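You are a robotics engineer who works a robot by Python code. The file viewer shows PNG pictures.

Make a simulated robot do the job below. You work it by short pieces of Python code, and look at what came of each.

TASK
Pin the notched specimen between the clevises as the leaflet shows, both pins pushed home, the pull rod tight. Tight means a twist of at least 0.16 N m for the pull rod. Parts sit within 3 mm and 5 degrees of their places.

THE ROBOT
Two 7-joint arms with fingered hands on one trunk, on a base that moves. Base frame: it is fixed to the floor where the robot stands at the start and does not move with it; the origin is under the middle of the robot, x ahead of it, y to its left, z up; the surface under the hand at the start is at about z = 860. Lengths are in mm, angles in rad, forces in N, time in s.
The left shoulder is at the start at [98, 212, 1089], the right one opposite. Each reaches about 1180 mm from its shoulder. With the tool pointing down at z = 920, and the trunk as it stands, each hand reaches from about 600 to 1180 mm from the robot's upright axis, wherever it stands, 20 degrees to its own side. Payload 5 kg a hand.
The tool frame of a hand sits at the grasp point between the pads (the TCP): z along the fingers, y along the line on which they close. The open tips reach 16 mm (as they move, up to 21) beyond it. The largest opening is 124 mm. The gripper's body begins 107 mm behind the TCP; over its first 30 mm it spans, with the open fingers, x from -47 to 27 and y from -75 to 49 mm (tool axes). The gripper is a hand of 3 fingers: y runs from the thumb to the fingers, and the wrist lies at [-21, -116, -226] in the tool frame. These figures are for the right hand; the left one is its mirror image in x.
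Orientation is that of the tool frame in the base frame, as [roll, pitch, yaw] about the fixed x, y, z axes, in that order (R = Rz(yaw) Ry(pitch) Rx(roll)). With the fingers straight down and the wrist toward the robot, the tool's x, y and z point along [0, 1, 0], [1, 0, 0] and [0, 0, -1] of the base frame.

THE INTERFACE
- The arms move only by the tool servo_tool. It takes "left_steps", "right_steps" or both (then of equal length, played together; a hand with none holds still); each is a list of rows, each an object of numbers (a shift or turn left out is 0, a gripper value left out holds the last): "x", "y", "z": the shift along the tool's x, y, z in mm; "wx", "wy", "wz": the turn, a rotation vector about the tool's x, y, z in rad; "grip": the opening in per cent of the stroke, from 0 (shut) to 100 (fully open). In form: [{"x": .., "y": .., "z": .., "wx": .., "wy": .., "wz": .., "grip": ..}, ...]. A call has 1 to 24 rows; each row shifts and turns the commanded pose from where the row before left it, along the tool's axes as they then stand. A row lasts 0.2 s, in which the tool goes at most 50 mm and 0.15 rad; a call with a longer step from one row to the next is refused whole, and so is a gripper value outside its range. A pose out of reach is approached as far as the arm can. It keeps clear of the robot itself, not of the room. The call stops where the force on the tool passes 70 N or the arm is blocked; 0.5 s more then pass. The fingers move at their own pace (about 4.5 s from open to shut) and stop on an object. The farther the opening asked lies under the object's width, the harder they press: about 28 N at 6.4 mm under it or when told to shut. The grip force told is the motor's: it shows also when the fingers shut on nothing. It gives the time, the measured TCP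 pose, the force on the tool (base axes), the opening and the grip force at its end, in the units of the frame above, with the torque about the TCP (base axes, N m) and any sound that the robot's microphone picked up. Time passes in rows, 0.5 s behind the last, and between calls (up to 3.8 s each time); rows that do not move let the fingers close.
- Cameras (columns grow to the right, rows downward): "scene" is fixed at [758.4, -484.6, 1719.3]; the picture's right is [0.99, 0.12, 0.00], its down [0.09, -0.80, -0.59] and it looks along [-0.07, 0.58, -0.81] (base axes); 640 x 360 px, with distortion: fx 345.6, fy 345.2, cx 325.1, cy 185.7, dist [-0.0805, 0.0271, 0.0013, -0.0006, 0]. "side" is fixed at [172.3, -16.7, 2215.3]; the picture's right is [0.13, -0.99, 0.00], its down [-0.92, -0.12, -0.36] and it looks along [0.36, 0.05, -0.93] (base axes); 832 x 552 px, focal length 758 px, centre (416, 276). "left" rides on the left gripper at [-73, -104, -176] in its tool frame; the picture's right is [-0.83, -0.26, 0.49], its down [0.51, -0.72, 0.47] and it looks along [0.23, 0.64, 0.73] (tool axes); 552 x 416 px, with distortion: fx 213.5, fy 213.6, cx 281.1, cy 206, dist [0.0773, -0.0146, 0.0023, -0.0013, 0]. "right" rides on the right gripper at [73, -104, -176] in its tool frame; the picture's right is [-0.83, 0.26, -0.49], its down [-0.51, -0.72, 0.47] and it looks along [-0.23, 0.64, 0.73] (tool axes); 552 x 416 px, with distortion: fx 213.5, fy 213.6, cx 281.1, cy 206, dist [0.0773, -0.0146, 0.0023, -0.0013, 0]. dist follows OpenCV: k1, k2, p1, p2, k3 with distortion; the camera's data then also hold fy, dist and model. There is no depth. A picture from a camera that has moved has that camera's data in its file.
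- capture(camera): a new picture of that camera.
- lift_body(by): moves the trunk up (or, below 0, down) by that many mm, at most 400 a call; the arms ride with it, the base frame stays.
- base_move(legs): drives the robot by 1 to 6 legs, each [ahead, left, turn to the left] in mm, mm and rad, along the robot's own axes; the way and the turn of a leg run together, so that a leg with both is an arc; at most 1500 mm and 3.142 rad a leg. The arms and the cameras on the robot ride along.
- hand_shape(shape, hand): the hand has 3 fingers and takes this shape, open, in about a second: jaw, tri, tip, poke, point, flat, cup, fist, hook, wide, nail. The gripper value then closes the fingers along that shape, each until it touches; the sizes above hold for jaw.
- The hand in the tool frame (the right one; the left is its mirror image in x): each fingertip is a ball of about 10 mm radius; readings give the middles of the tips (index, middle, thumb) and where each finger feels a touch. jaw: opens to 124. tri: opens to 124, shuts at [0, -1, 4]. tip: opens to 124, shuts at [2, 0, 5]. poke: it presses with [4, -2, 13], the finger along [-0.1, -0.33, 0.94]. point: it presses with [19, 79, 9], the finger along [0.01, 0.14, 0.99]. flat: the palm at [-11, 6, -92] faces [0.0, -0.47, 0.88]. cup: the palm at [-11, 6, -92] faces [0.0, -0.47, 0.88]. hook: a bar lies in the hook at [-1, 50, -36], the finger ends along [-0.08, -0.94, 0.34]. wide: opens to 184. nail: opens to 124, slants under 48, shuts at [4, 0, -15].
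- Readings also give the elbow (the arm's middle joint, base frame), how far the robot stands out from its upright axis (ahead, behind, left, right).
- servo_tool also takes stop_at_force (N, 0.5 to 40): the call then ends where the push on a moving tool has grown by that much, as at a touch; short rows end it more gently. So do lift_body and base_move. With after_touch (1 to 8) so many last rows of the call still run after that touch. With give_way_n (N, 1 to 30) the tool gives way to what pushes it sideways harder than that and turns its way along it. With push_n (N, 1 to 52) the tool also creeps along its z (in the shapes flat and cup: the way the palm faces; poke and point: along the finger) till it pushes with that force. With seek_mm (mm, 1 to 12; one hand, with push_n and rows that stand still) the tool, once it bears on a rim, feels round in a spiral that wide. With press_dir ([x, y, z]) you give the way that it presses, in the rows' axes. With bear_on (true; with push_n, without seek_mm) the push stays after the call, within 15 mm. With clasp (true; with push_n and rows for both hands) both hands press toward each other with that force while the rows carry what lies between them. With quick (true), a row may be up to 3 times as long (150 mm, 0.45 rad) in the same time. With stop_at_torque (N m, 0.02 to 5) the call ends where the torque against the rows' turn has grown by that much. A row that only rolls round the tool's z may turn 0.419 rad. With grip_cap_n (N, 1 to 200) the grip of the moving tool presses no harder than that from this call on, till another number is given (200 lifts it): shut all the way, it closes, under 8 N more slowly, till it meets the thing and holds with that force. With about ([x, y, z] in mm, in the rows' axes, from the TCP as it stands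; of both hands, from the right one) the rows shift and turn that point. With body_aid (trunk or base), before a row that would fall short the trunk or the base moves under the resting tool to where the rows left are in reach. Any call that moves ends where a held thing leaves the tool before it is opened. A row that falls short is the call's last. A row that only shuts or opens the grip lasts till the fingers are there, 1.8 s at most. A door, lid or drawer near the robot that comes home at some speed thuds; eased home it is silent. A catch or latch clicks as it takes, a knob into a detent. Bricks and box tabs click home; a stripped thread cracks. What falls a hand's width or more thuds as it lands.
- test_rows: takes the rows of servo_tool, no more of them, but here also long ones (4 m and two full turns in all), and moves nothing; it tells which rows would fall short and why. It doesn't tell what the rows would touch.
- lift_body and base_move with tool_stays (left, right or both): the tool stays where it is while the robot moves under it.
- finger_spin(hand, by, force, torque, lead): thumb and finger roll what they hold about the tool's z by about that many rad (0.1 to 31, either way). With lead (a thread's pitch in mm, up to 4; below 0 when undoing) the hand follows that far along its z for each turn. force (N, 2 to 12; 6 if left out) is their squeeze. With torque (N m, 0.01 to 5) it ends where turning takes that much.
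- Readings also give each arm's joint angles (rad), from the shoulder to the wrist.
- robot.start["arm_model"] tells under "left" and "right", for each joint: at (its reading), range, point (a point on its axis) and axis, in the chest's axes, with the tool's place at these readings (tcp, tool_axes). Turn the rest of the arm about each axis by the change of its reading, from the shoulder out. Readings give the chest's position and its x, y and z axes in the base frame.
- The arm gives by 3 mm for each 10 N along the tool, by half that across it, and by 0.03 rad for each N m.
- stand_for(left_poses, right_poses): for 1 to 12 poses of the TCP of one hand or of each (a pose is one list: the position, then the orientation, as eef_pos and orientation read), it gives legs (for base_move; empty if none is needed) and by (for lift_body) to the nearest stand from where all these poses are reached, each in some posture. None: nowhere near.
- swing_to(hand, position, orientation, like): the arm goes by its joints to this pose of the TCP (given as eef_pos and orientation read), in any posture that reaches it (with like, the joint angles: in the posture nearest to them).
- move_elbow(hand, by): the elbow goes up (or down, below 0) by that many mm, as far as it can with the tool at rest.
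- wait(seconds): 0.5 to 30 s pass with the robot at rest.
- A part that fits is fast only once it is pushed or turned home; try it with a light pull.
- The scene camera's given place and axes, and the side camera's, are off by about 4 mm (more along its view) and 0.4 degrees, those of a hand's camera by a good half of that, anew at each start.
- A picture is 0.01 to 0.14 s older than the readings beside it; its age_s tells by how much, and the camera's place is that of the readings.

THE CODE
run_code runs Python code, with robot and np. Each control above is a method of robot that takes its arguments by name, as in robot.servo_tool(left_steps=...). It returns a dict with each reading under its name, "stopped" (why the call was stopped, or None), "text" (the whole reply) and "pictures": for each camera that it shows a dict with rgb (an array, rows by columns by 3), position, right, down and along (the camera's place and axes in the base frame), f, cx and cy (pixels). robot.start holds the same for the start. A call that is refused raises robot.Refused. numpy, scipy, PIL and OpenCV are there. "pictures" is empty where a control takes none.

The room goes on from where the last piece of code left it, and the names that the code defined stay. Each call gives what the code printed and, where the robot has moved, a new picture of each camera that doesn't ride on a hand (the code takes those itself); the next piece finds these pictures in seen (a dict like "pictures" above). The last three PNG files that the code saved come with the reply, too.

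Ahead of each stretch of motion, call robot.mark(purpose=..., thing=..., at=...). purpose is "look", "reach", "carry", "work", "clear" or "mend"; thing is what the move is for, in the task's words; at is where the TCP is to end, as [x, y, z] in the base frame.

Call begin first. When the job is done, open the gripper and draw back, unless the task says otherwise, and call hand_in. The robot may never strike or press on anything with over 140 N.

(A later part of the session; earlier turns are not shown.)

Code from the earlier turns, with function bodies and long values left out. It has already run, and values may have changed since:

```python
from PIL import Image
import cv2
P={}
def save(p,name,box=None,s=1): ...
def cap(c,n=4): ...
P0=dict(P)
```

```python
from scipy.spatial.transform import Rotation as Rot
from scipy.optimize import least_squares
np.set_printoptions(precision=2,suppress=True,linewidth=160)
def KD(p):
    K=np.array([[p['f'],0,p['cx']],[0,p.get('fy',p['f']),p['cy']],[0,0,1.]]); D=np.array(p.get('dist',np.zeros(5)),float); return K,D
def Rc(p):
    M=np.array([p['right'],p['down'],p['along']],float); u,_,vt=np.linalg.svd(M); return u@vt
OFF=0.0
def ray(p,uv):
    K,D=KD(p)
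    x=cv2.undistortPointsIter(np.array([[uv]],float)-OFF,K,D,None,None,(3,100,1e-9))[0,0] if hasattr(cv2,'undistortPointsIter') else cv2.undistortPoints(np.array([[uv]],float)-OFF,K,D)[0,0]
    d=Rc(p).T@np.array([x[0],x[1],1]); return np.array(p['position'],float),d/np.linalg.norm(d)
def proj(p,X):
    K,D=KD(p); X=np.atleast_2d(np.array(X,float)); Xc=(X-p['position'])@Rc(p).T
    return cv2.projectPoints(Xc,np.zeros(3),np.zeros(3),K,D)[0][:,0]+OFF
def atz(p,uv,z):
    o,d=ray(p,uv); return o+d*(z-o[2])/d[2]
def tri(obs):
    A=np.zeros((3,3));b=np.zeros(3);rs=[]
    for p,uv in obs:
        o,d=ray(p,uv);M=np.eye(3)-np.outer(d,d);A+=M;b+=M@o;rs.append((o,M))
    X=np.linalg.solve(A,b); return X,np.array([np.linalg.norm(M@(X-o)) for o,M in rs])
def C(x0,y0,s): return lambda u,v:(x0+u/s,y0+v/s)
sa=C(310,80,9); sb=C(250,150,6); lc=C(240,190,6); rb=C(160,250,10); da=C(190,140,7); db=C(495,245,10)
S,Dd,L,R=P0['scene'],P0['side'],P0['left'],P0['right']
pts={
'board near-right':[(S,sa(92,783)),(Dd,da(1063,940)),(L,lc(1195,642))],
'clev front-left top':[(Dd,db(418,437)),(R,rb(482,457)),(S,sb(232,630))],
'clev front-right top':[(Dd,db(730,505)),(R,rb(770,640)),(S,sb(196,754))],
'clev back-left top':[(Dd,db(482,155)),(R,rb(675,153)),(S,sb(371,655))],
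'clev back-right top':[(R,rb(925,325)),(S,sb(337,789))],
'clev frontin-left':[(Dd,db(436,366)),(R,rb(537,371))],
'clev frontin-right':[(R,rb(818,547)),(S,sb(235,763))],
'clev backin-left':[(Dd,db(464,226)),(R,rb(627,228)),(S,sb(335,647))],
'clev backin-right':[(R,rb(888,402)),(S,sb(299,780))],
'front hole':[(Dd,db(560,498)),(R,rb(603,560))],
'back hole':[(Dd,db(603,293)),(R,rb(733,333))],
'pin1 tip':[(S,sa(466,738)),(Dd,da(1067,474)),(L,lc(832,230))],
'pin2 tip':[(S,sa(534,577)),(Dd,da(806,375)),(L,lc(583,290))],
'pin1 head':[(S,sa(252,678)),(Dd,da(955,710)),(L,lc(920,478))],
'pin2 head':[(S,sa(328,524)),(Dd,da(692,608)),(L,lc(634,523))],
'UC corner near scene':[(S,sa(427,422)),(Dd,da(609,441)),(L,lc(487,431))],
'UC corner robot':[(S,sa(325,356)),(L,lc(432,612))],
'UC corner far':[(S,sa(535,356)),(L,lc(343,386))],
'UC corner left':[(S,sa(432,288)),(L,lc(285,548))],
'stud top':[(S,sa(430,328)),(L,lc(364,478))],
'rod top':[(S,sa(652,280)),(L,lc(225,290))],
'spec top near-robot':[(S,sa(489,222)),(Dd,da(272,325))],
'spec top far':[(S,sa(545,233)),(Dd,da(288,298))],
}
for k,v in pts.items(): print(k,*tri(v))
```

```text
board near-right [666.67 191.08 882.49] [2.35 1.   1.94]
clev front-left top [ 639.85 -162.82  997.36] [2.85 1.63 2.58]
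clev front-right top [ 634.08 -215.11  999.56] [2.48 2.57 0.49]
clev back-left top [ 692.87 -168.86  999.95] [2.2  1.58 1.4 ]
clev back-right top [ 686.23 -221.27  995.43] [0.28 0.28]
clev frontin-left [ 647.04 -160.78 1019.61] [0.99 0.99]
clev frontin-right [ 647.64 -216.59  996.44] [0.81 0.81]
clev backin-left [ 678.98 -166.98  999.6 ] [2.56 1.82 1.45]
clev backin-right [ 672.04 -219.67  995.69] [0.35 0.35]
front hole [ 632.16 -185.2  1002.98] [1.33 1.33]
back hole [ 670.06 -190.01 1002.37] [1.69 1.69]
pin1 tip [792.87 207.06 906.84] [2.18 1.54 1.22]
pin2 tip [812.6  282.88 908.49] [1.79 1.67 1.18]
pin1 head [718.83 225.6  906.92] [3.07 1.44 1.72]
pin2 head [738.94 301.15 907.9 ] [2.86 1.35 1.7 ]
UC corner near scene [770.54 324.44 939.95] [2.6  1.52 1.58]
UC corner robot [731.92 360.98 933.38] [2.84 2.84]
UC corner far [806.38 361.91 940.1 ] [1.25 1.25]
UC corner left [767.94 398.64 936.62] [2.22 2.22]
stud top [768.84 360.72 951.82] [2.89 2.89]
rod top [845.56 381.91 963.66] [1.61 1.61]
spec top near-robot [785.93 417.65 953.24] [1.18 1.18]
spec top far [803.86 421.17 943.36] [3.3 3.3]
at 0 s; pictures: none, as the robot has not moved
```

```python
ST=dict(robot.start)
def Rof(o): return Rot.from_euler('xyz',o).as_matrix()
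def pose(h): return np.array(ST[h+'_eef_pos'],float),Rof(ST[h+'_orientation'])
def Rz(d): return Rot.from_euler('z',d,degrees=True).as_matrix()
Rdown=np.array([[0,1,0],[1,0,0],[0,0,-1.]]).T
def Rt(head,tx=0,ty=0): # heading of tool y; tilts about tool x / y in deg
    return Rz(head)@Rdown@Rot.from_euler('x',tx,degrees=True).as_matrix()@Rot.from_euler('y',ty,degrees=True).as_matrix()
def row(a,b,grip=None):
    d=a[1].T@(b[0]-a[0]); w=Rot.from_matrix(a[1].T@b[1]).as_rotvec()
    r=dict(x=float(d[0]),y=float(d[1]),z=float(d[2]),wx=float(w[0]),wy=float(w[1]),wz=float(w[2]))
    if grip is not None: r['grip']=float(grip)
    return r
def test(h,ws):
    a=pose(h);rows=[]
    for p,R_ in ws:
        b=(np.array(p,float),R_);rows.append(row(a,b));a=b
    r=robot.test_rows(**{h+'_steps':rows}); print(r['text']); return r
test('left',[([805,450,1020],Rt(-14)),([805,450,935],Rt(-14)),([805,450,1080],Rt(-14)),([660,0,1080],Rt(-6))]);
def p6(p,R_): return [float(x) for x in list(p)+list(Rot.from_matrix(R_).as_euler('xyz'))]
poses=[([805,450,935],Rt(-14)),([660,-212,1080],Rt(-6)),([660,-212,1020],Rt(-6)),([719,225,910],Rt(-104)),([540,-180,985],Rt(-96)),([620,-187,1020],Rt(-96)),([769,361,925],Rt(-134)),([663,-192,1110],Rt(-6)),([845,382,950],Rt(-50)),([663,-192,1150],Rt(-50))]
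r=robot.stand_for(left_poses=[p6(*x) for x in poses]);print(r)
AM=robot.start['arm_model']
def fk(h,q,full=False):
    m=AM[h];Rr=np.eye(3);t=np.zeros(3);ps=[]
    for i in range(7):
        a=np.array(m['axis'][i]);a/=np.linalg.norm(a);p=np.array(m['point'][i]);ps.append(Rr@p+t)
        Q=Rot.from_rotvec(a*(q[i]-m['at'][i])).as_matrix()
        t=t+Rr@(p-Q@p);Rr=Rr@Q
    Cm=np.array(ST['chest axes']).T;c=np.array(ST['chest position'])
    out=(Cm@(Rr@np.array(m['tcp'])+t)+c,Cm@Rr@np.array(m['tool_axes']).T)
    return out+(np.array([Cm@p+c for p in ps]),) if full else out
def ik(h,p,R_,q0=None):
    rg=np.array(AM[h]['range']);mid=rg.mean(1);hw=(rg[:,1]-rg[:,0])/2
    q0=np.clip(np.array(ST[h+'_joint angles'] if q0 is None else q0),rg[:,0]+.01,rg[:,1]-.01)
    def f(q):
        a,b=fk(h,q); return np.r_[a-p,300*Rot.from_matrix(b.T@R_).as_rotvec(),2*((q-mid)/hw)**4]
    s=least_squares(f,q0,bounds=(rg[:,0],rg[:,1])); return s.x,np.linalg.norm(s.fun[:6]),np.min(hw-abs(s.x-mid))
for sh in [(0,0,0),(150,0,0)]:
  print(sh)
  for p,R_ in poses:
    q,e,m=ik('left',np.array(p)+sh,R_);print(p,q,round(e,1),round(m,2),fk('left',q,True)[2][3])
```

```text
every row is in reach
left fingertips at the last pose, as now bent (base frame): [[730.0, -17.0, 1077.0], [733.0, 8.0, 1076.0], [589.0, 7.0, 1079.0]]
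{'stopped': None, 'text': 'legs: [[75.0, 0.0, 0.0]]\nby: 100.0', 'legs': [[75.0, 0.0, 0.0]], 'by': 100.0, 'pictures': {}}
(0, 0, 0)
[805, 450, 935] [ 1.93  1.21 -1.07  1.68  1.38 -1.19  0.2 ] 0.0 0.82 [ 294.63  647.59 1052.91]
[660, -212, 1080] [ 2.55  0.18 -1.47  1.79  1.3  -1.61  1.5 ] 0.0 0.4 [ 544.46  261.88 1258.59]
[660, -212, 1020] [ 2.49  0.18 -1.53  1.84  1.23 -1.57  1.56] 0.0 0.43 [ 554.09  264.04 1229.76]
[719, 225, 910] [ 2.05  0.94 -1.26  1.64  2.07 -1.48 -1.11] 0.0 0.53 [ 407.43  576.51 1053.48]
[540, -180, 985] [ 2.13  0.37 -1.22  1.99  1.68 -1.25 -0.06] 0.0 0.53 [ 556.43  352.37 1068.8 ]
[620, -187, 1020] [ 2.17  0.32 -1.2   1.76  1.76 -1.3  -0.23] 0.0 0.71 [ 563.12  330.26 1088.43]
[769, 361, 925] [ 2.35  0.85 -1.7   1.2   2.28 -1.84 -1.9 ] 0.0 0.17 [ 437.92  546.93 1136.98]
[663, -192, 1110] [ 2.58  0.22 -1.44  1.79  1.33 -1.63  1.45] 0.0 0.38 [ 537.8   279.28 1269.56]
[845, 382, 950] [ 2.01  1.01 -1.09  1.42  1.73 -1.3  -0.51] 0.0 0.71 [ 377.35  599.86 1052.25]
[663, -192, 1150] [ 2.4   0.28 -1.19  1.72  1.47 -1.44  0.61] 0.0 0.56 [ 554.69  312.91 1197.19]
(150, 0, 0)
[805, 450, 935] [ 2.02  0.89 -1.09  1.18  1.34 -1.2  -0.02] 0.0 0.81 [ 423.68  561.62 1048.97]
[660, -212, 1080] [ 2.45  0.12 -1.45  1.41  1.2  -1.52  1.18] 0.0 0.49 [ 560.98  233.06 1214.61]
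[660, -212, 1020] [ 2.39  0.14 -1.49  1.47  1.14 -1.48  1.24] 0.0 0.52 [ 567.96  240.54 1183.12]
[719, 225, 910] [ 2.15  0.65 -1.35  1.06  2.08 -1.59 -1.36] 0.0 0.42 [ 501.35  471.3  1076.3 ]
[540, -180, 985] [ 2.13  0.3  -1.23  1.59  1.76 -1.3  -0.4 ] 0.0 0.71 [ 564.7   322.31 1070.85]
[620, -187, 1020] [ 2.2   0.21 -1.21  1.3   1.82 -1.37 -0.57] 0.0 0.61 [ 573.56  276.08 1101.05]
[769, 361, 925] [ 2.36  0.31 -2.49  0.24  2.86 -2.01 -2.4 ] 17.8 0.0 [ 559.5   334.54 1137.68]
[663, -192, 1110] [ 2.48  0.15 -1.42  1.41  1.22 -1.54  1.15] 0.0 0.47 [ 556.49  246.32 1227.45]
[845, 382, 950] [ 2.13  0.63 -1.08  0.72  1.66 -1.38 -0.82] 0.0 0.63 [ 504.88  465.9  1079.37]
[663, -192, 1150] [ 2.37  0.18 -1.19  1.3   1.45 -1.39  0.27] 0.0 0.58 [ 565.73  262.73 1184.73]
at 0 s; pictures: scene, side
```

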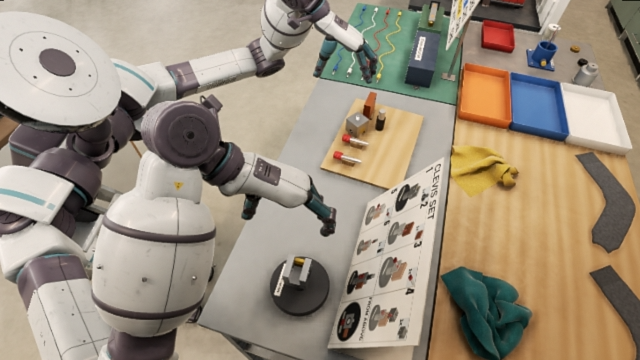

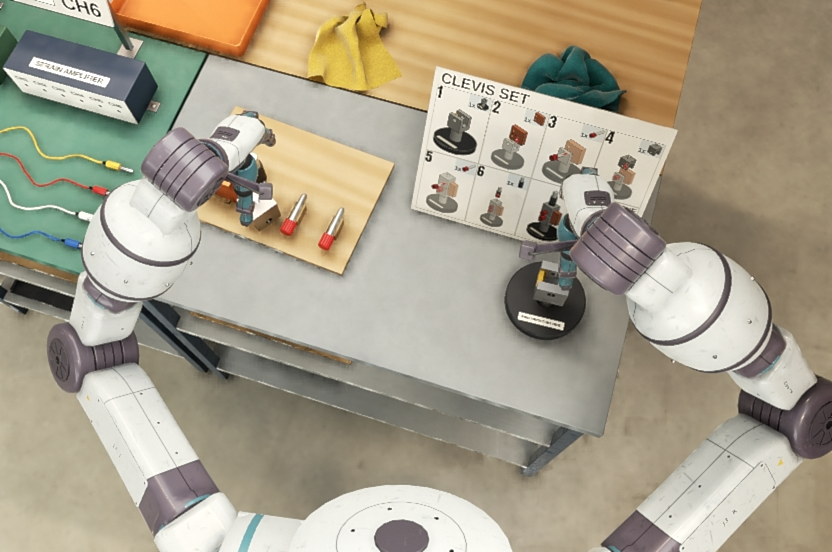

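```python
test('left',[([805,450,1020],Rt(-14)),([805,450,935],Rt(-14)),([805,450,1080],Rt(-14)),([660,-212,1080],Rt(-6)),([660,-212,1020],Rt(-6)),([660,-212,1100],Rt(-6)),([719,225,1000],Rt(-104)),([719,225,910],Rt(-104)),([540,-180,985],Rt(-96)),([620,-187,985],Rt(-96)),([769,361,1050],Rt(-134)),([769,361,925],Rt(-134)),([663,-192,1110],Rt(-6))]);
test('left',[([719,225,1000],Rt(-104)),([719,225,910],Rt(-104)),([769,361,1050],Rt(-134)),([769,361,925],Rt(-134))]);
for k,v in {'tl':[(S,sb(1165,42)),(Dd,(436.3,66))],'tr':[(S,sb(1010,1170)),(Dd,(677.7,130.5))],'bl':[(S,sb(707,317)),(Dd,(411,208.5))]}.items(): print(k,*tri(v))
print(atz(S,sb(468,1190),878))
for p,R_ in poses: print(p,robot.stand_for(left_poses=[p6(p,R_)])['text'].replace('\n',' '))
```

```text
left hand would fall short: row 4, 5, 6, 7, 13 (row 4: the arm would meet the other arm; short by 58.0 mm and 0.017 rad; the last pose is in reach with the trunk moved by 150.0 mm; with body_aid the robot looks for a place from which the rows are in reach)
left fingertips at the last pose, as now bent (base frame): [[733.0, -209.0, 1107.0], [736.0, -184.0, 1106.0], [592.0, -185.0, 1109.0]]
every row is in reach
left fingertips at the last pose, as now bent (base frame): [[714.0, 316.0, 922.0], [732.0, 298.0, 921.0], [820.0, 412.0, 924.0]]
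tl [ 970.39   54.   1132.05] [3.31 3.31]
tr [ 893.92 -355.5  1137.99] [2.22 2.22]
bl [820.36  78.48 878.7 ] [2.86 2.86]
[ 747.03 -329.23  878.  ]
[805, 450, 935] legs: [] by: 0.0
[660, -212, 1080] legs: [[0.0, -75.0, 0.0]] by: 0.0
[660, -212, 1020] legs: [] by: 100.0
[719, 225, 910] legs: [] by: 0.0
[540, -180, 985] legs: [] by: 0.0
[620, -187, 1020] legs: [] by: 0.0
[769, 361, 925] legs: [[75.0, 0.0, 0.0]] by: 0.0
[663, -192, 1110] legs: [] by: 200.0
[845, 382, 950] legs: [] by: 0.0
[663, -192, 1150] legs: [] by: 0.0
at 0 s; pictures: scene, side
```

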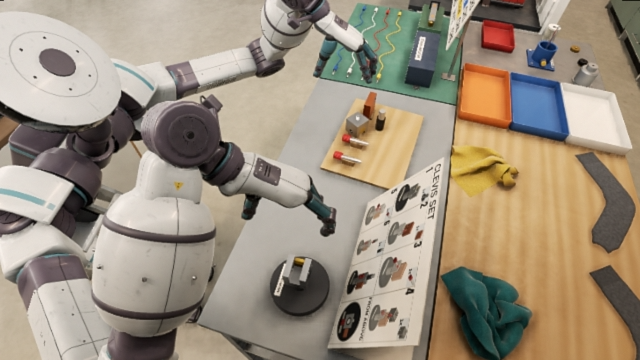

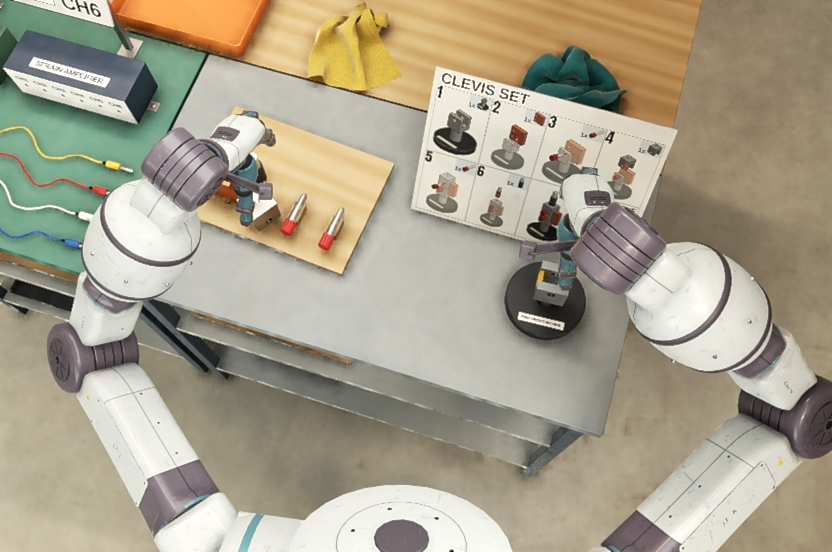

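```python
from scipy.spatial.transform import Slerp
CAM={}
for h in ['left','right']:
    p,R_=pose(h); CAM[h]=(R_.T@(P0[h]['position']-p),Rc(P0[h])@R_); print(CAM[h])
def fake(h,p,R_):
    q=dict(P0[h]);q['position']=np.array(p)+R_@CAM[h][0];M=CAM[h][1]@R_.T;q['right'],q['down'],q['along']=M;return q
print(atz(Dd,(601,437),878),atz(Dd,(660,175),878),atz(Dd,(160,302),878))
for cam in [(490,-370,1060),(500,-390,1070)]:
  for hd,tx,ty in [(15,-35,0),(20,-45,0),(25,-45,0),(10,-45,15),(20,-55,0)]:
    R_=Rt(hd,tx,ty);p=np.array(cam)-R_@CAM['right'][0]
    q,e,m=ik('right',p,R_)
    print(cam,hd,tx,ty,p,'tip',p+R_@[0,85,10],'wrist',p+R_@[-21,-116,-226],round(e,1),round(m,2),fk('right',q,True)[2][3]);print(proj(fake('right',p,R_),[[636,-189,985],[663,-192,1150],[550,-180,1000]]).ravel())
```

```text
(array([ -74.65, -103.06, -177.98]), array([[-0.83, -0.26,  0.49],
       [ 0.51, -0.72,  0.47],
       [ 0.23,  0.64,  0.73]]))
(array([  73.57, -104.94, -175.99]), array([[-0.83,  0.26, -0.49],
       [-0.51, -0.72,  0.47],
       [-0.23,  0.64,  0.73]]))
[ 428.13 -308.63  878.  ] [ 962.51 -401.82  878.  ] [569.54 518.24 878.  ]
(490, -370, 1060) 15 -35 0 [ 689.57 -392.69  976.03] tip [ 762.37 -373.18 1016.59] wrist [ 478.01 -471.12 1094.62] 0.0 0.26 [ 101.74 -682.5   995.75]
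[  43.88  108.04  172.18 -109.59 -169.12   30.24]
(490, -370, 1060) 20 -45 0 [ 701.83 -371.19 1009.76] tip [ 764.95 -348.22 1062.79] wrist [ 481.76 -473.64 1087.54] 0.0 0.27 [  97.3  -691.03 1116.04]
[  49.65  162.13  185.63   -0.95 -191.61   76.47]
(490, -370, 1060) 25 -45 0 [ 701.12 -352.73 1009.76] tip [ 762.01 -324.34 1062.79] wrist [ 490.83 -473.96 1087.54] 0.0 0.29 [ 106.08 -691.1  1113.55]
[  85.96  174.83  209.93   24.44 -131.17   95.57]
(490, -370, 1060) 10 -45 15 [ 699.14 -359.03 1000.54] tip [ 764.61 -344.86 1053.81] wrist [ 483.81 -476.99 1069.03] 0.0 0.28 [  99.86 -679.82  983.15]
[  61.41  201.56  158.01   17.88 -189.12  161.46]
(490, -370, 1060) 20 -55 0 [ 707.19 -369.24 1045.02] tip [ 760.7  -349.76 1108.91] wrist [ 477.88 -475.05 1079.63] 0.0 0.26 [ 103.47 -669.85  946.27]
[   3.28  203.64  167.46   51.6  -187.9   131.24]
(500, -390, 1070) 15 -35 0 [ 699.57 -412.69  986.03] tip [ 772.37 -393.18 1026.59] wrist [ 488.01 -491.12 1104.62] 0.0 0.31 [ 102.98 -683.47 1000.81]
[  -5.68   99.71  128.19 -129.08   59.21  131.6 ]
(500, -390, 1070) 20 -45 0 [ 711.83 -391.19 1019.76] tip [ 774.95 -368.22 1072.79] wrist [ 491.76 -493.64 1097.54] 0.0 0.32 [ 103.6  -683.66 1001.85]
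[   2.48  156.24  151.01  -14.22 -151.26   97.79]
(500, -390, 1070) 25 -45 0 [ 711.12 -372.73 1019.76] tip [ 772.01 -344.34 1072.79] wrist [ 500.83 -493.96 1097.54] 0.0 0.34 [ 108.91 -687.8  1028.84]
[  46.83  169.97  179.72   14.84 -188.27   89.35]
(500, -390, 1070) 10 -45 15 [ 709.14 -379.03 1010.54] tip [ 774.61 -364.86 1063.81] wrist [ 493.81 -496.99 1079.03] 0.0 0.33 [ 100.04 -683.58 1001.29]
[  17.49  204.12  122.73   12.1  -209.64  170.43]
(500, -390, 1070) 20 -55 0 [ 717.19 -389.24 1055.02] tip [ 770.7  -369.76 1118.91] wrist [ 487.88 -495.05 1089.63] 0.0 0.31 [  91.54 -691.57 1101.5 ]
[-53.78 199.55 134.03  39.73 219.97 202.03]
at 0 s; pictures: none, as the robot has not moved
```

```python
def upd(r,show=True,hs=('left',)):
    for k,v in r.items():
        if k not in('pictures',): ST[k]=v
    if show:
        print('t',r.get('clock'),'stopped:',r['stopped'])
        for h in hs:
            p,R_=pose(h);print(h,p,'rpy',np.degrees(ST[h+'_orientation']),'F',ST[h+'_wrist_force'],'T',ST[h+'_torque'],'open',ST[h+'_opening'],'gf',ST[h+'_finger_force'])
        ex=[l for l in r['text'].split('\n') if l.split(':')[0] not in robot.start]
        if ex: print('  '+'\n  '.join(ex))
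    return r
def path(a,ws,step=40,rstep=0.12,blend=40,n=None):
    W=[a]+[(np.array(p,float),R_) for p,R_ in ws]
    cost=[max(np.linalg.norm(W[i+1][0]-W[i][0])/step,Rot.from_matrix(W[i][1].T@W[i+1][1]).magnitude()/rstep,1e-3) for i in range(len(W)-1)]
    T=np.r_[0,np.cumsum(cost)];sl=Slerp(T,Rot.from_matrix([w[1] for w in W]));PP=np.array([w[0] for w in W])
    lin=lambda t:np.array([np.interp(t,T,PP[:,k]) for k in range(3)])
    def pos(t):
        for i in range(1,len(W)-1):
            b=min(blend/step,cost[i-1]/2,cost[i]/2)
            if abs(t-T[i])<b:
                u=(t-T[i]+b)/(2*b);return (1-u)**2*lin(T[i]-b)+2*u*(1-u)*PP[i]+u*u*lin(T[i]+b)
        return lin(t)
    if n is None: n=int(np.ceil(T[-1]+1.0)) if T[-1]>0.5 else 1
    w=np.ones(n)
    if n>=3: w[0]=w[-1]=0.5
    ts=np.minimum(np.cumsum(w)/w.sum()*T[-1],T[-1])
    return [(pos(t),sl(t).as_matrix()) for t in ts]
CMD={h:pose(h) for h in ['left','right']}
def rows_of(a,ps,grip=None):
    out=[]
    for b in ps: out.append(row(a,b,grip));a=b
    return out
def g(mm): return float(np.clip(mm/124*100,0,100))
def go(h,ws,grip=None,step=40,rstep=0.12,blend=40,n=None,frm=None,hold=0,**kw):
    a=pose(h) if frm is None else frm
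    ps=path(a,ws,step,rstep,blend,n);rows=rows_of(a,ps,grip)+[{}]*hold
    for i in range(0,len(rows),24):
        r=robot.servo_tool(**{h+'_steps':rows[i:i+24]},**kw);upd(r,hs=(h,))
        if r['stopped']:break
    CMD[h]=ps[-1];p,R_=pose(h);print('  err',p-ps[-1][0],np.degrees(Rot.from_matrix(R_@ps[-1][1].T).as_rotvec()))
    return r
def go2(wl,wr,n,gl=None,gr=None):
    a,b=pose('left'),pose('right');pl=path(a,wl,n=n);pr=path(b,wr,n=n)
    r=robot.servo_tool(left_steps=rows_of(a,pl,gl),right_steps=rows_of(b,pr,gr));upd(r,hs=('left','right'));CMD['left']=pl[-1];CMD['right']=pr[-1];return r
RW=Rt(38,-45);PW=np.array([480,-420,1060])-RW@CAM['right'][0];print(PW,proj(fake('right',PW,RW),[[636,-189,985],[663,-192,1150],[550,-180,1000]]))
mid=([665,-290,1095],Rt(19,-22))
test('right',[mid,(PW,RW)])
robot.mark(purpose='reach',thing='notched specimen',at=[803,450,935])
r=go2([([770,420,1070],Rt(-8))],[mid],6,gl=g(80))
print(r['text'])
L1=cap('left');R1=cap('right');save(L1,'a.png',s=2);save(R1,'b.png',s=2)
```

```text
[ 681.83 -355.68 1009.76] [[140.08 181.26]
 [234.3   68.02]
 [ 22.81 124.25]]
every row is in reach
right fingertips at the last pose, as now bent (base frame): [[718.0, -316.0, 1057.0], [734.0, -335.0, 1057.0], [642.0, -387.0, 957.0]]
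t 1.7 stopped: None
left [ 770.4  420.  1071.9] rpy [179.97   0.06  81.99] F [-1.1, -0.4, -0.1] T [0.01, 0.01, -0.01] open 81.4 gf 0.1
right [ 666.1 -290.3 1094.8] rpy [157.91   0.4  108.92] F [0.3, -0.2, 0.4] T [0.04, 0.02, 0.03] open 123.9 gf 0.1
  left joints allow a turn about the tool's z of: [2.443, -2.793]
  right joints allow a turn about the tool's z of: [2.269, -3.665]
clock: 1.7
left_eef_pos: [770.4, 420.0, 1071.9]
left_orientation: [3.141, 0.001, 1.431]
left_wrist_force: [-1.1, -0.4, -0.1]
left_torque: [0.01, 0.01, -0.01]
left_opening: 81.4
left_finger_force: 0.1
left_shape: jaw
left_fingertips: [[-7.3, 50.2, 5.0], [14.9, 50.4, 5.4], [0.4, -50.9, 3.9]]
left_joint angles: [1.826, 1.045, -0.583, 1.749, 1.218, -1.644, 0.335]
left_elbow: [348.3, 616.0, 1023.0]
right_eef_pos: [666.1, -290.3, 1094.8]
right_orientation: [2.756, 0.007, 1.901]
right_wrist_force: [0.3, -0.2, 0.4]
right_torque: [0.04, 0.02, 0.03]
right_opening: 123.9
right_finger_force: 0.1
right_shape: jaw
right_fingertips: [[9.4, 70.9, 4.1], [-15.9, 71.8, 4.5], [0.0, -72.2, 2.0]]
right_joint angles: [1.855, 1.354, -0.742, 2.267, 1.262, -1.127, 0.616]
right_elbow: [228.3, -673.8, 1070.3]
left joints allow a turn about the tool's z of: [2.443, -2.793]
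right joints allow a turn about the tool's z of: [2.269, -3.665]
trunk travel left (down, up): [-278.0, 285.0]
robot x, y, heading: [0.6, 1.8, -0.003]
stands out: [862.0, 297.0, 709.0, 762.0]
chest position: [82.1, -0.3, 1101.1]
chest axes: [[0.8089, 0.0002, -0.5879], [-0.0001, 1.0, 0.0001], [0.5879, 0.0, 0.8089]]
at 2 s; pictures: scene, side, a.png, b.png
```

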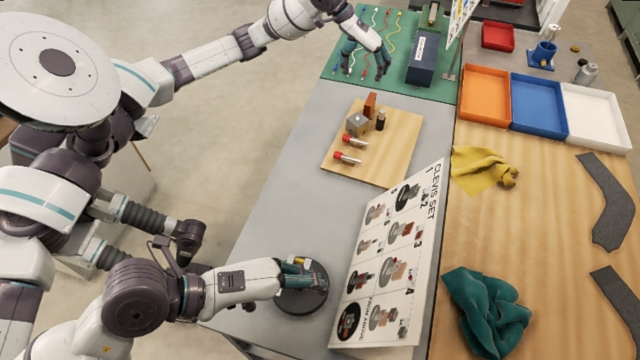

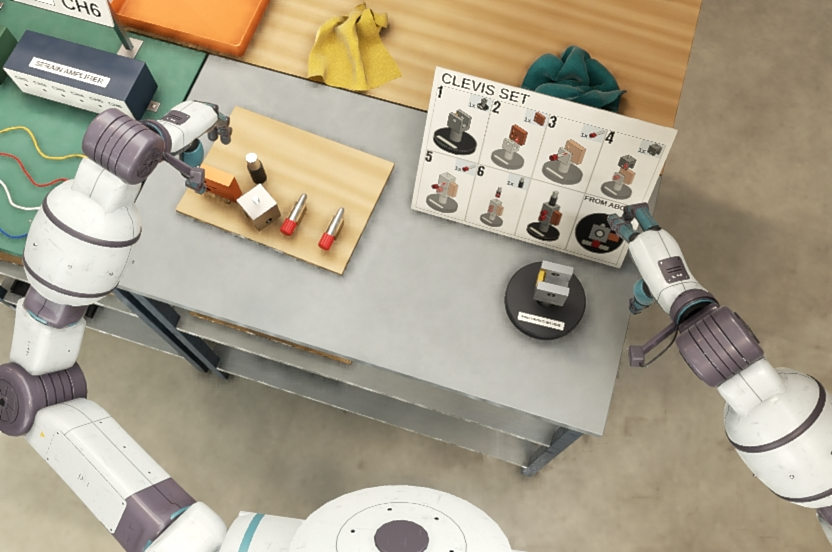

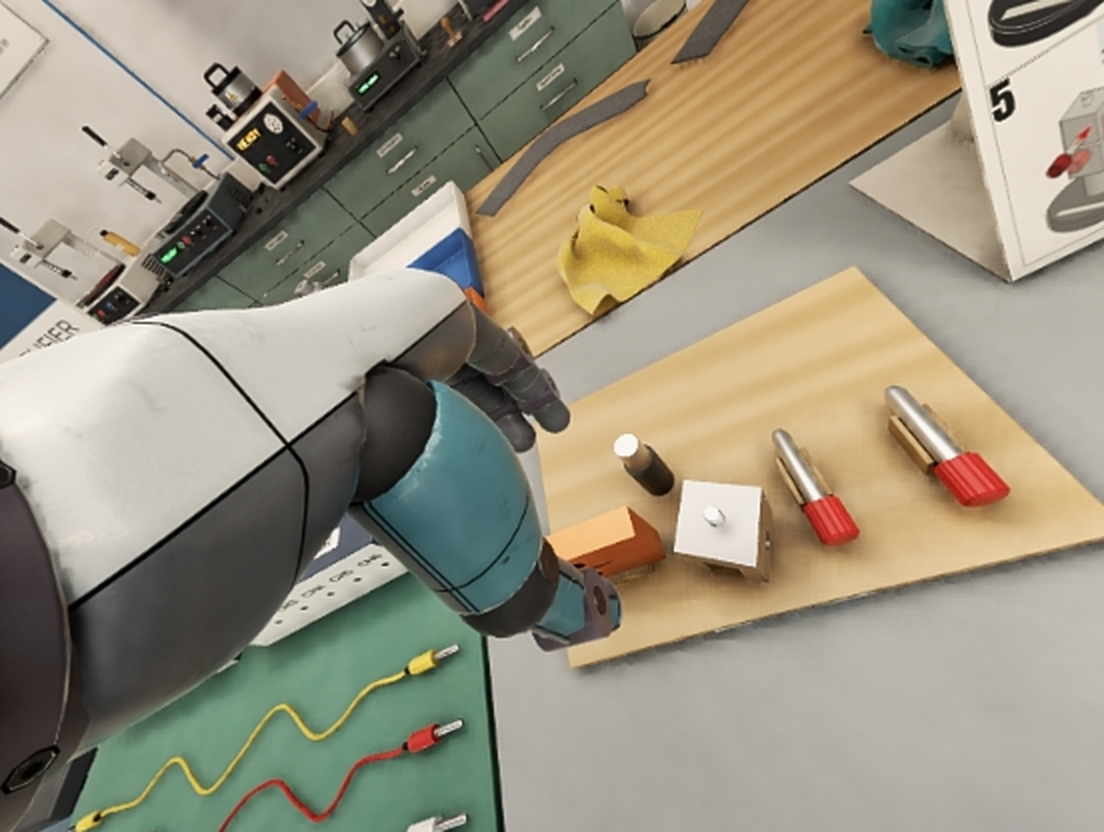

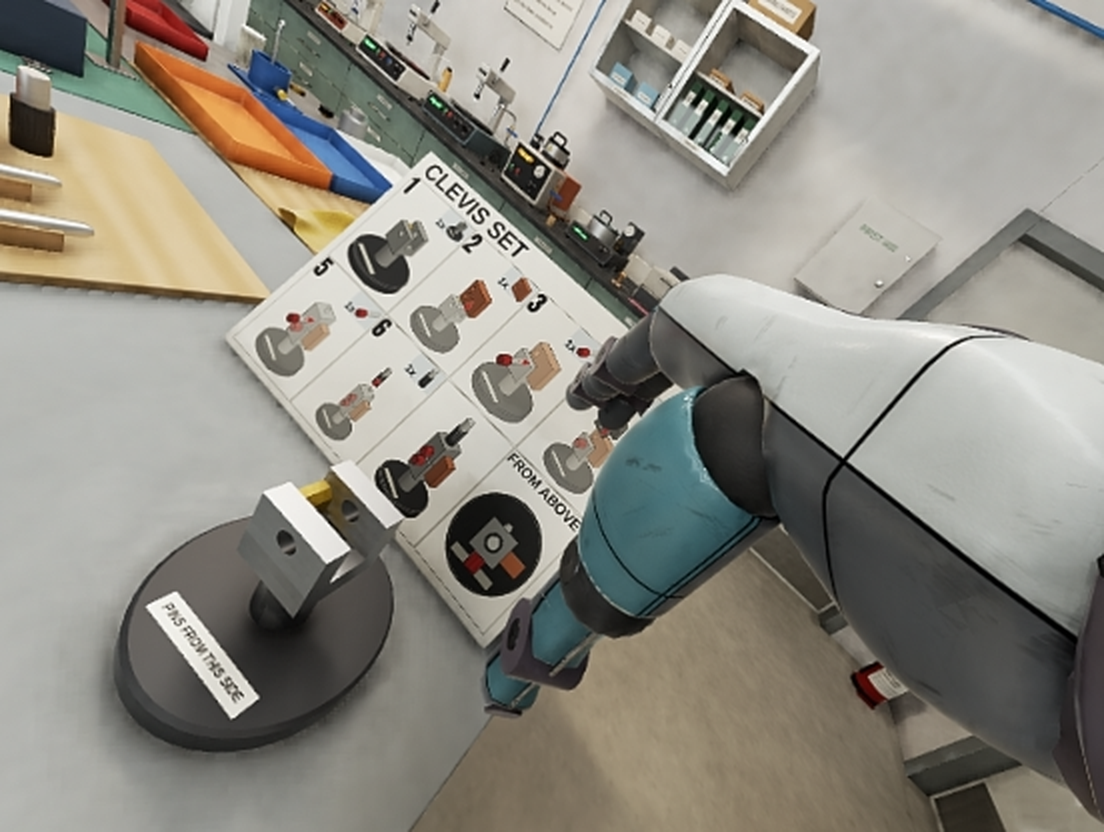

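```python
D1=cap('side',6)
save(L1,'a.png',(265,205,395,305),10);save(R1,'b.png',(110,220,210,320),10);save(D1,'c.png',(185,140,295,240),10)
```

```text
at 2 s; pictures: a.png, b.png, c.png
```

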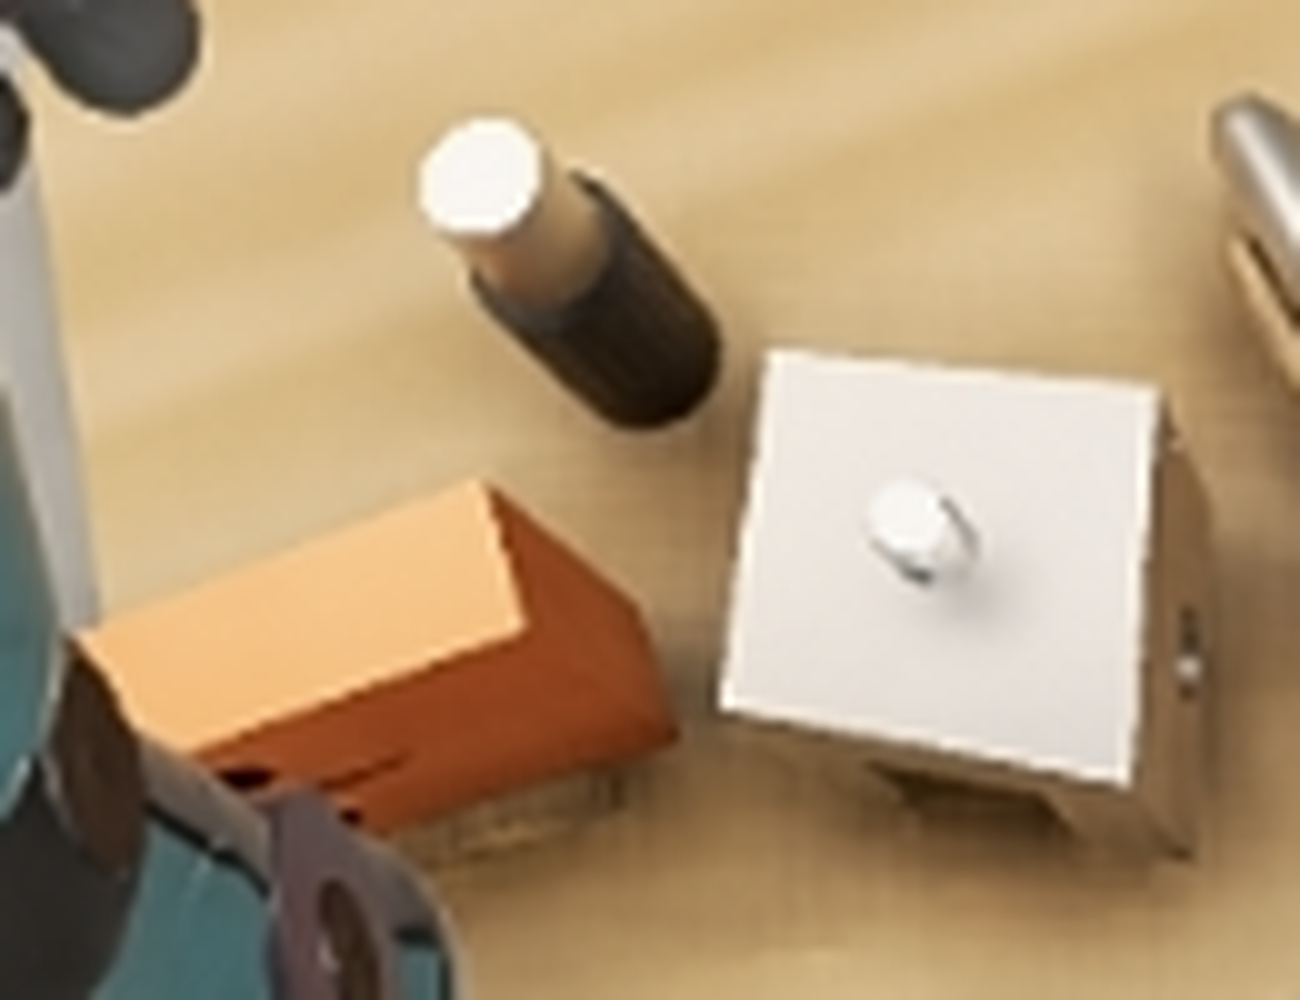

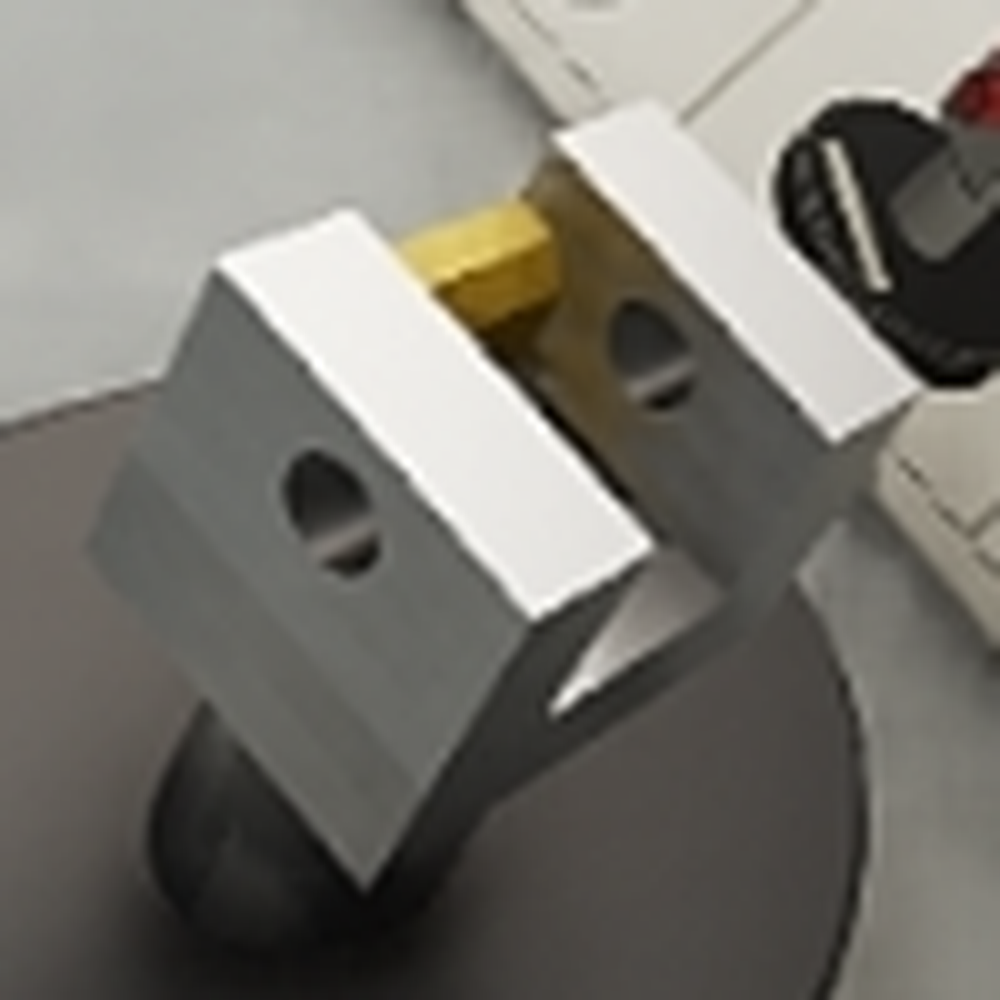

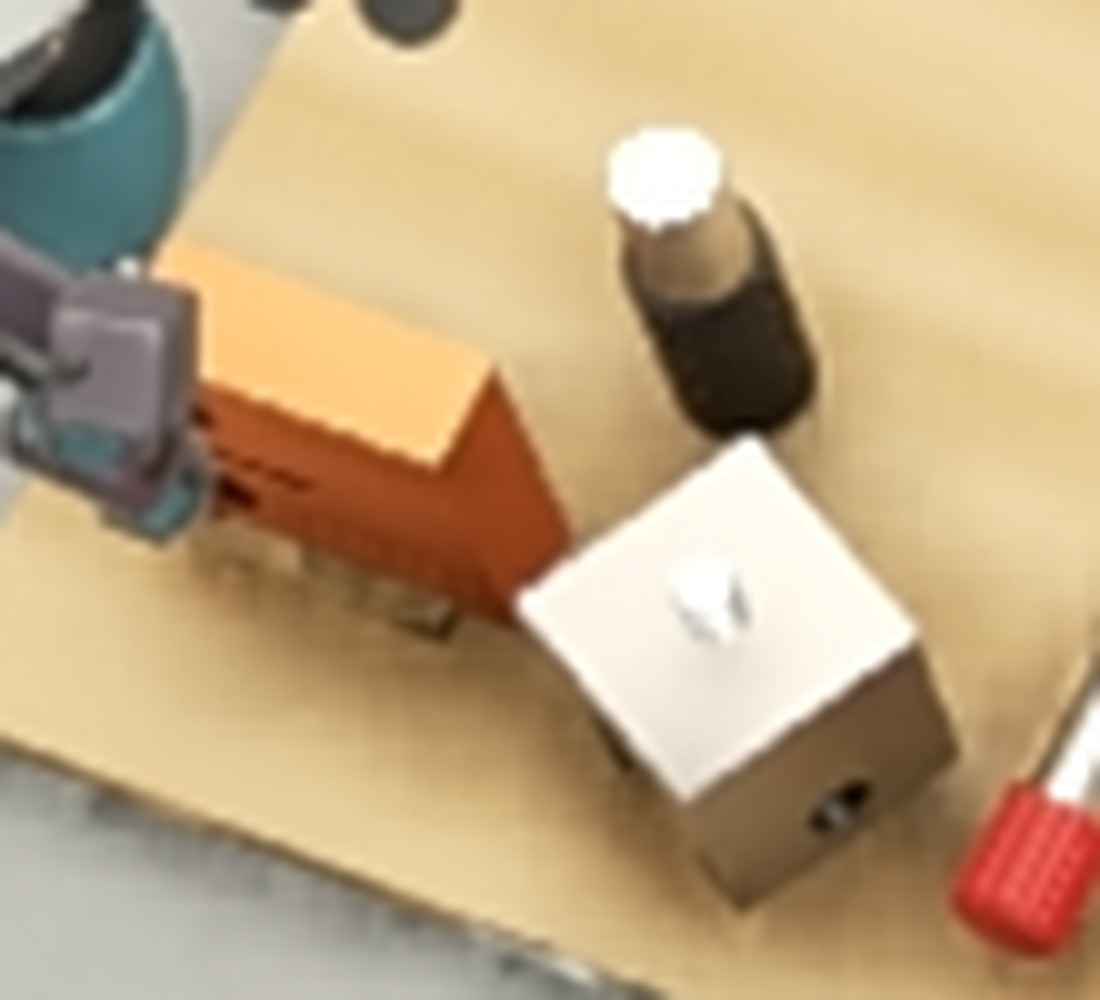

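```python
from PIL import ImageDraw
PIC={'S':S,'D':D1,'L0':L,'R0':R,'L1':L1,'R1':R1}
def patches(items,name,r=8,s=12,cols=6):
    W=2*r*s;rows=(len(items)+cols-1)//cols;im=Image.new('RGB',(cols*200,rows*200));org=[]
    for i,(k,uv) in enumerate(items):
        x0,y0=int(round(uv[0]))-r,int(round(uv[1]))-r
        t=Image.fromarray(PIC[k]['rgb']).crop((x0,y0,x0+2*r,y0+2*r)).resize((W,W),Image.BICUBIC)
        d=ImageDraw.Draw(t);d.text((2,2),f'{i} {k}',fill=(255,0,255))
        u,v=(uv[0]-x0)*s,(uv[1]-y0)*s;d.ellipse((u-2,v-2,u+2,v+2),fill=(255,0,0))
        im.paste(t,(i%cols*200,i//cols*200));org.append((x0-i%cols*200/s,y0-i//cols*200/s))
    im.save(name);return lambda i,u,v:(items[i][0],(org[i][0]+u/s,org[i][1]+v/s))
it=[('S',sa(92,783)),('D',da(1063,940)),('L0',lc(1195,642)),('S',sa(1027,328)),('D',(234.5,105.5)),('S',sa(420,160)),
('D',(176,209)),('L1',(285.5,333)),('L0',(249.5,316)),('D',(395,162)),('L0',(386,172)),('L1',(427,133)),
('R0',(140,143.5)),('S',sb(1165,42)),('D',(436.3,66)),('R0',(202,52.5)),('R1',(215,75.5)),('L0',(390.2,11.5)),
('S',sb(707,317)),('D',(411,208.5)),('R0',(132.5,179.5)),('R1',(112.5,169)),('L0',(438,190)),('L1',(506,140)),
('S',sb(468,1190)),('D',(618,267)),('R1',(241.5,323.5)),('R1',(73,303.5)),('R1',(117,359.5)),('R1',(130,348.5)),('R1',(88,295.5))]
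pk=patches(it,'a.png');save(D1,'b.png',(495,245,595,345),10);save(S,'c.png',(265,245,335,320),14)
```

```text
at 2 s; pictures: a.png, b.png, c.png
```

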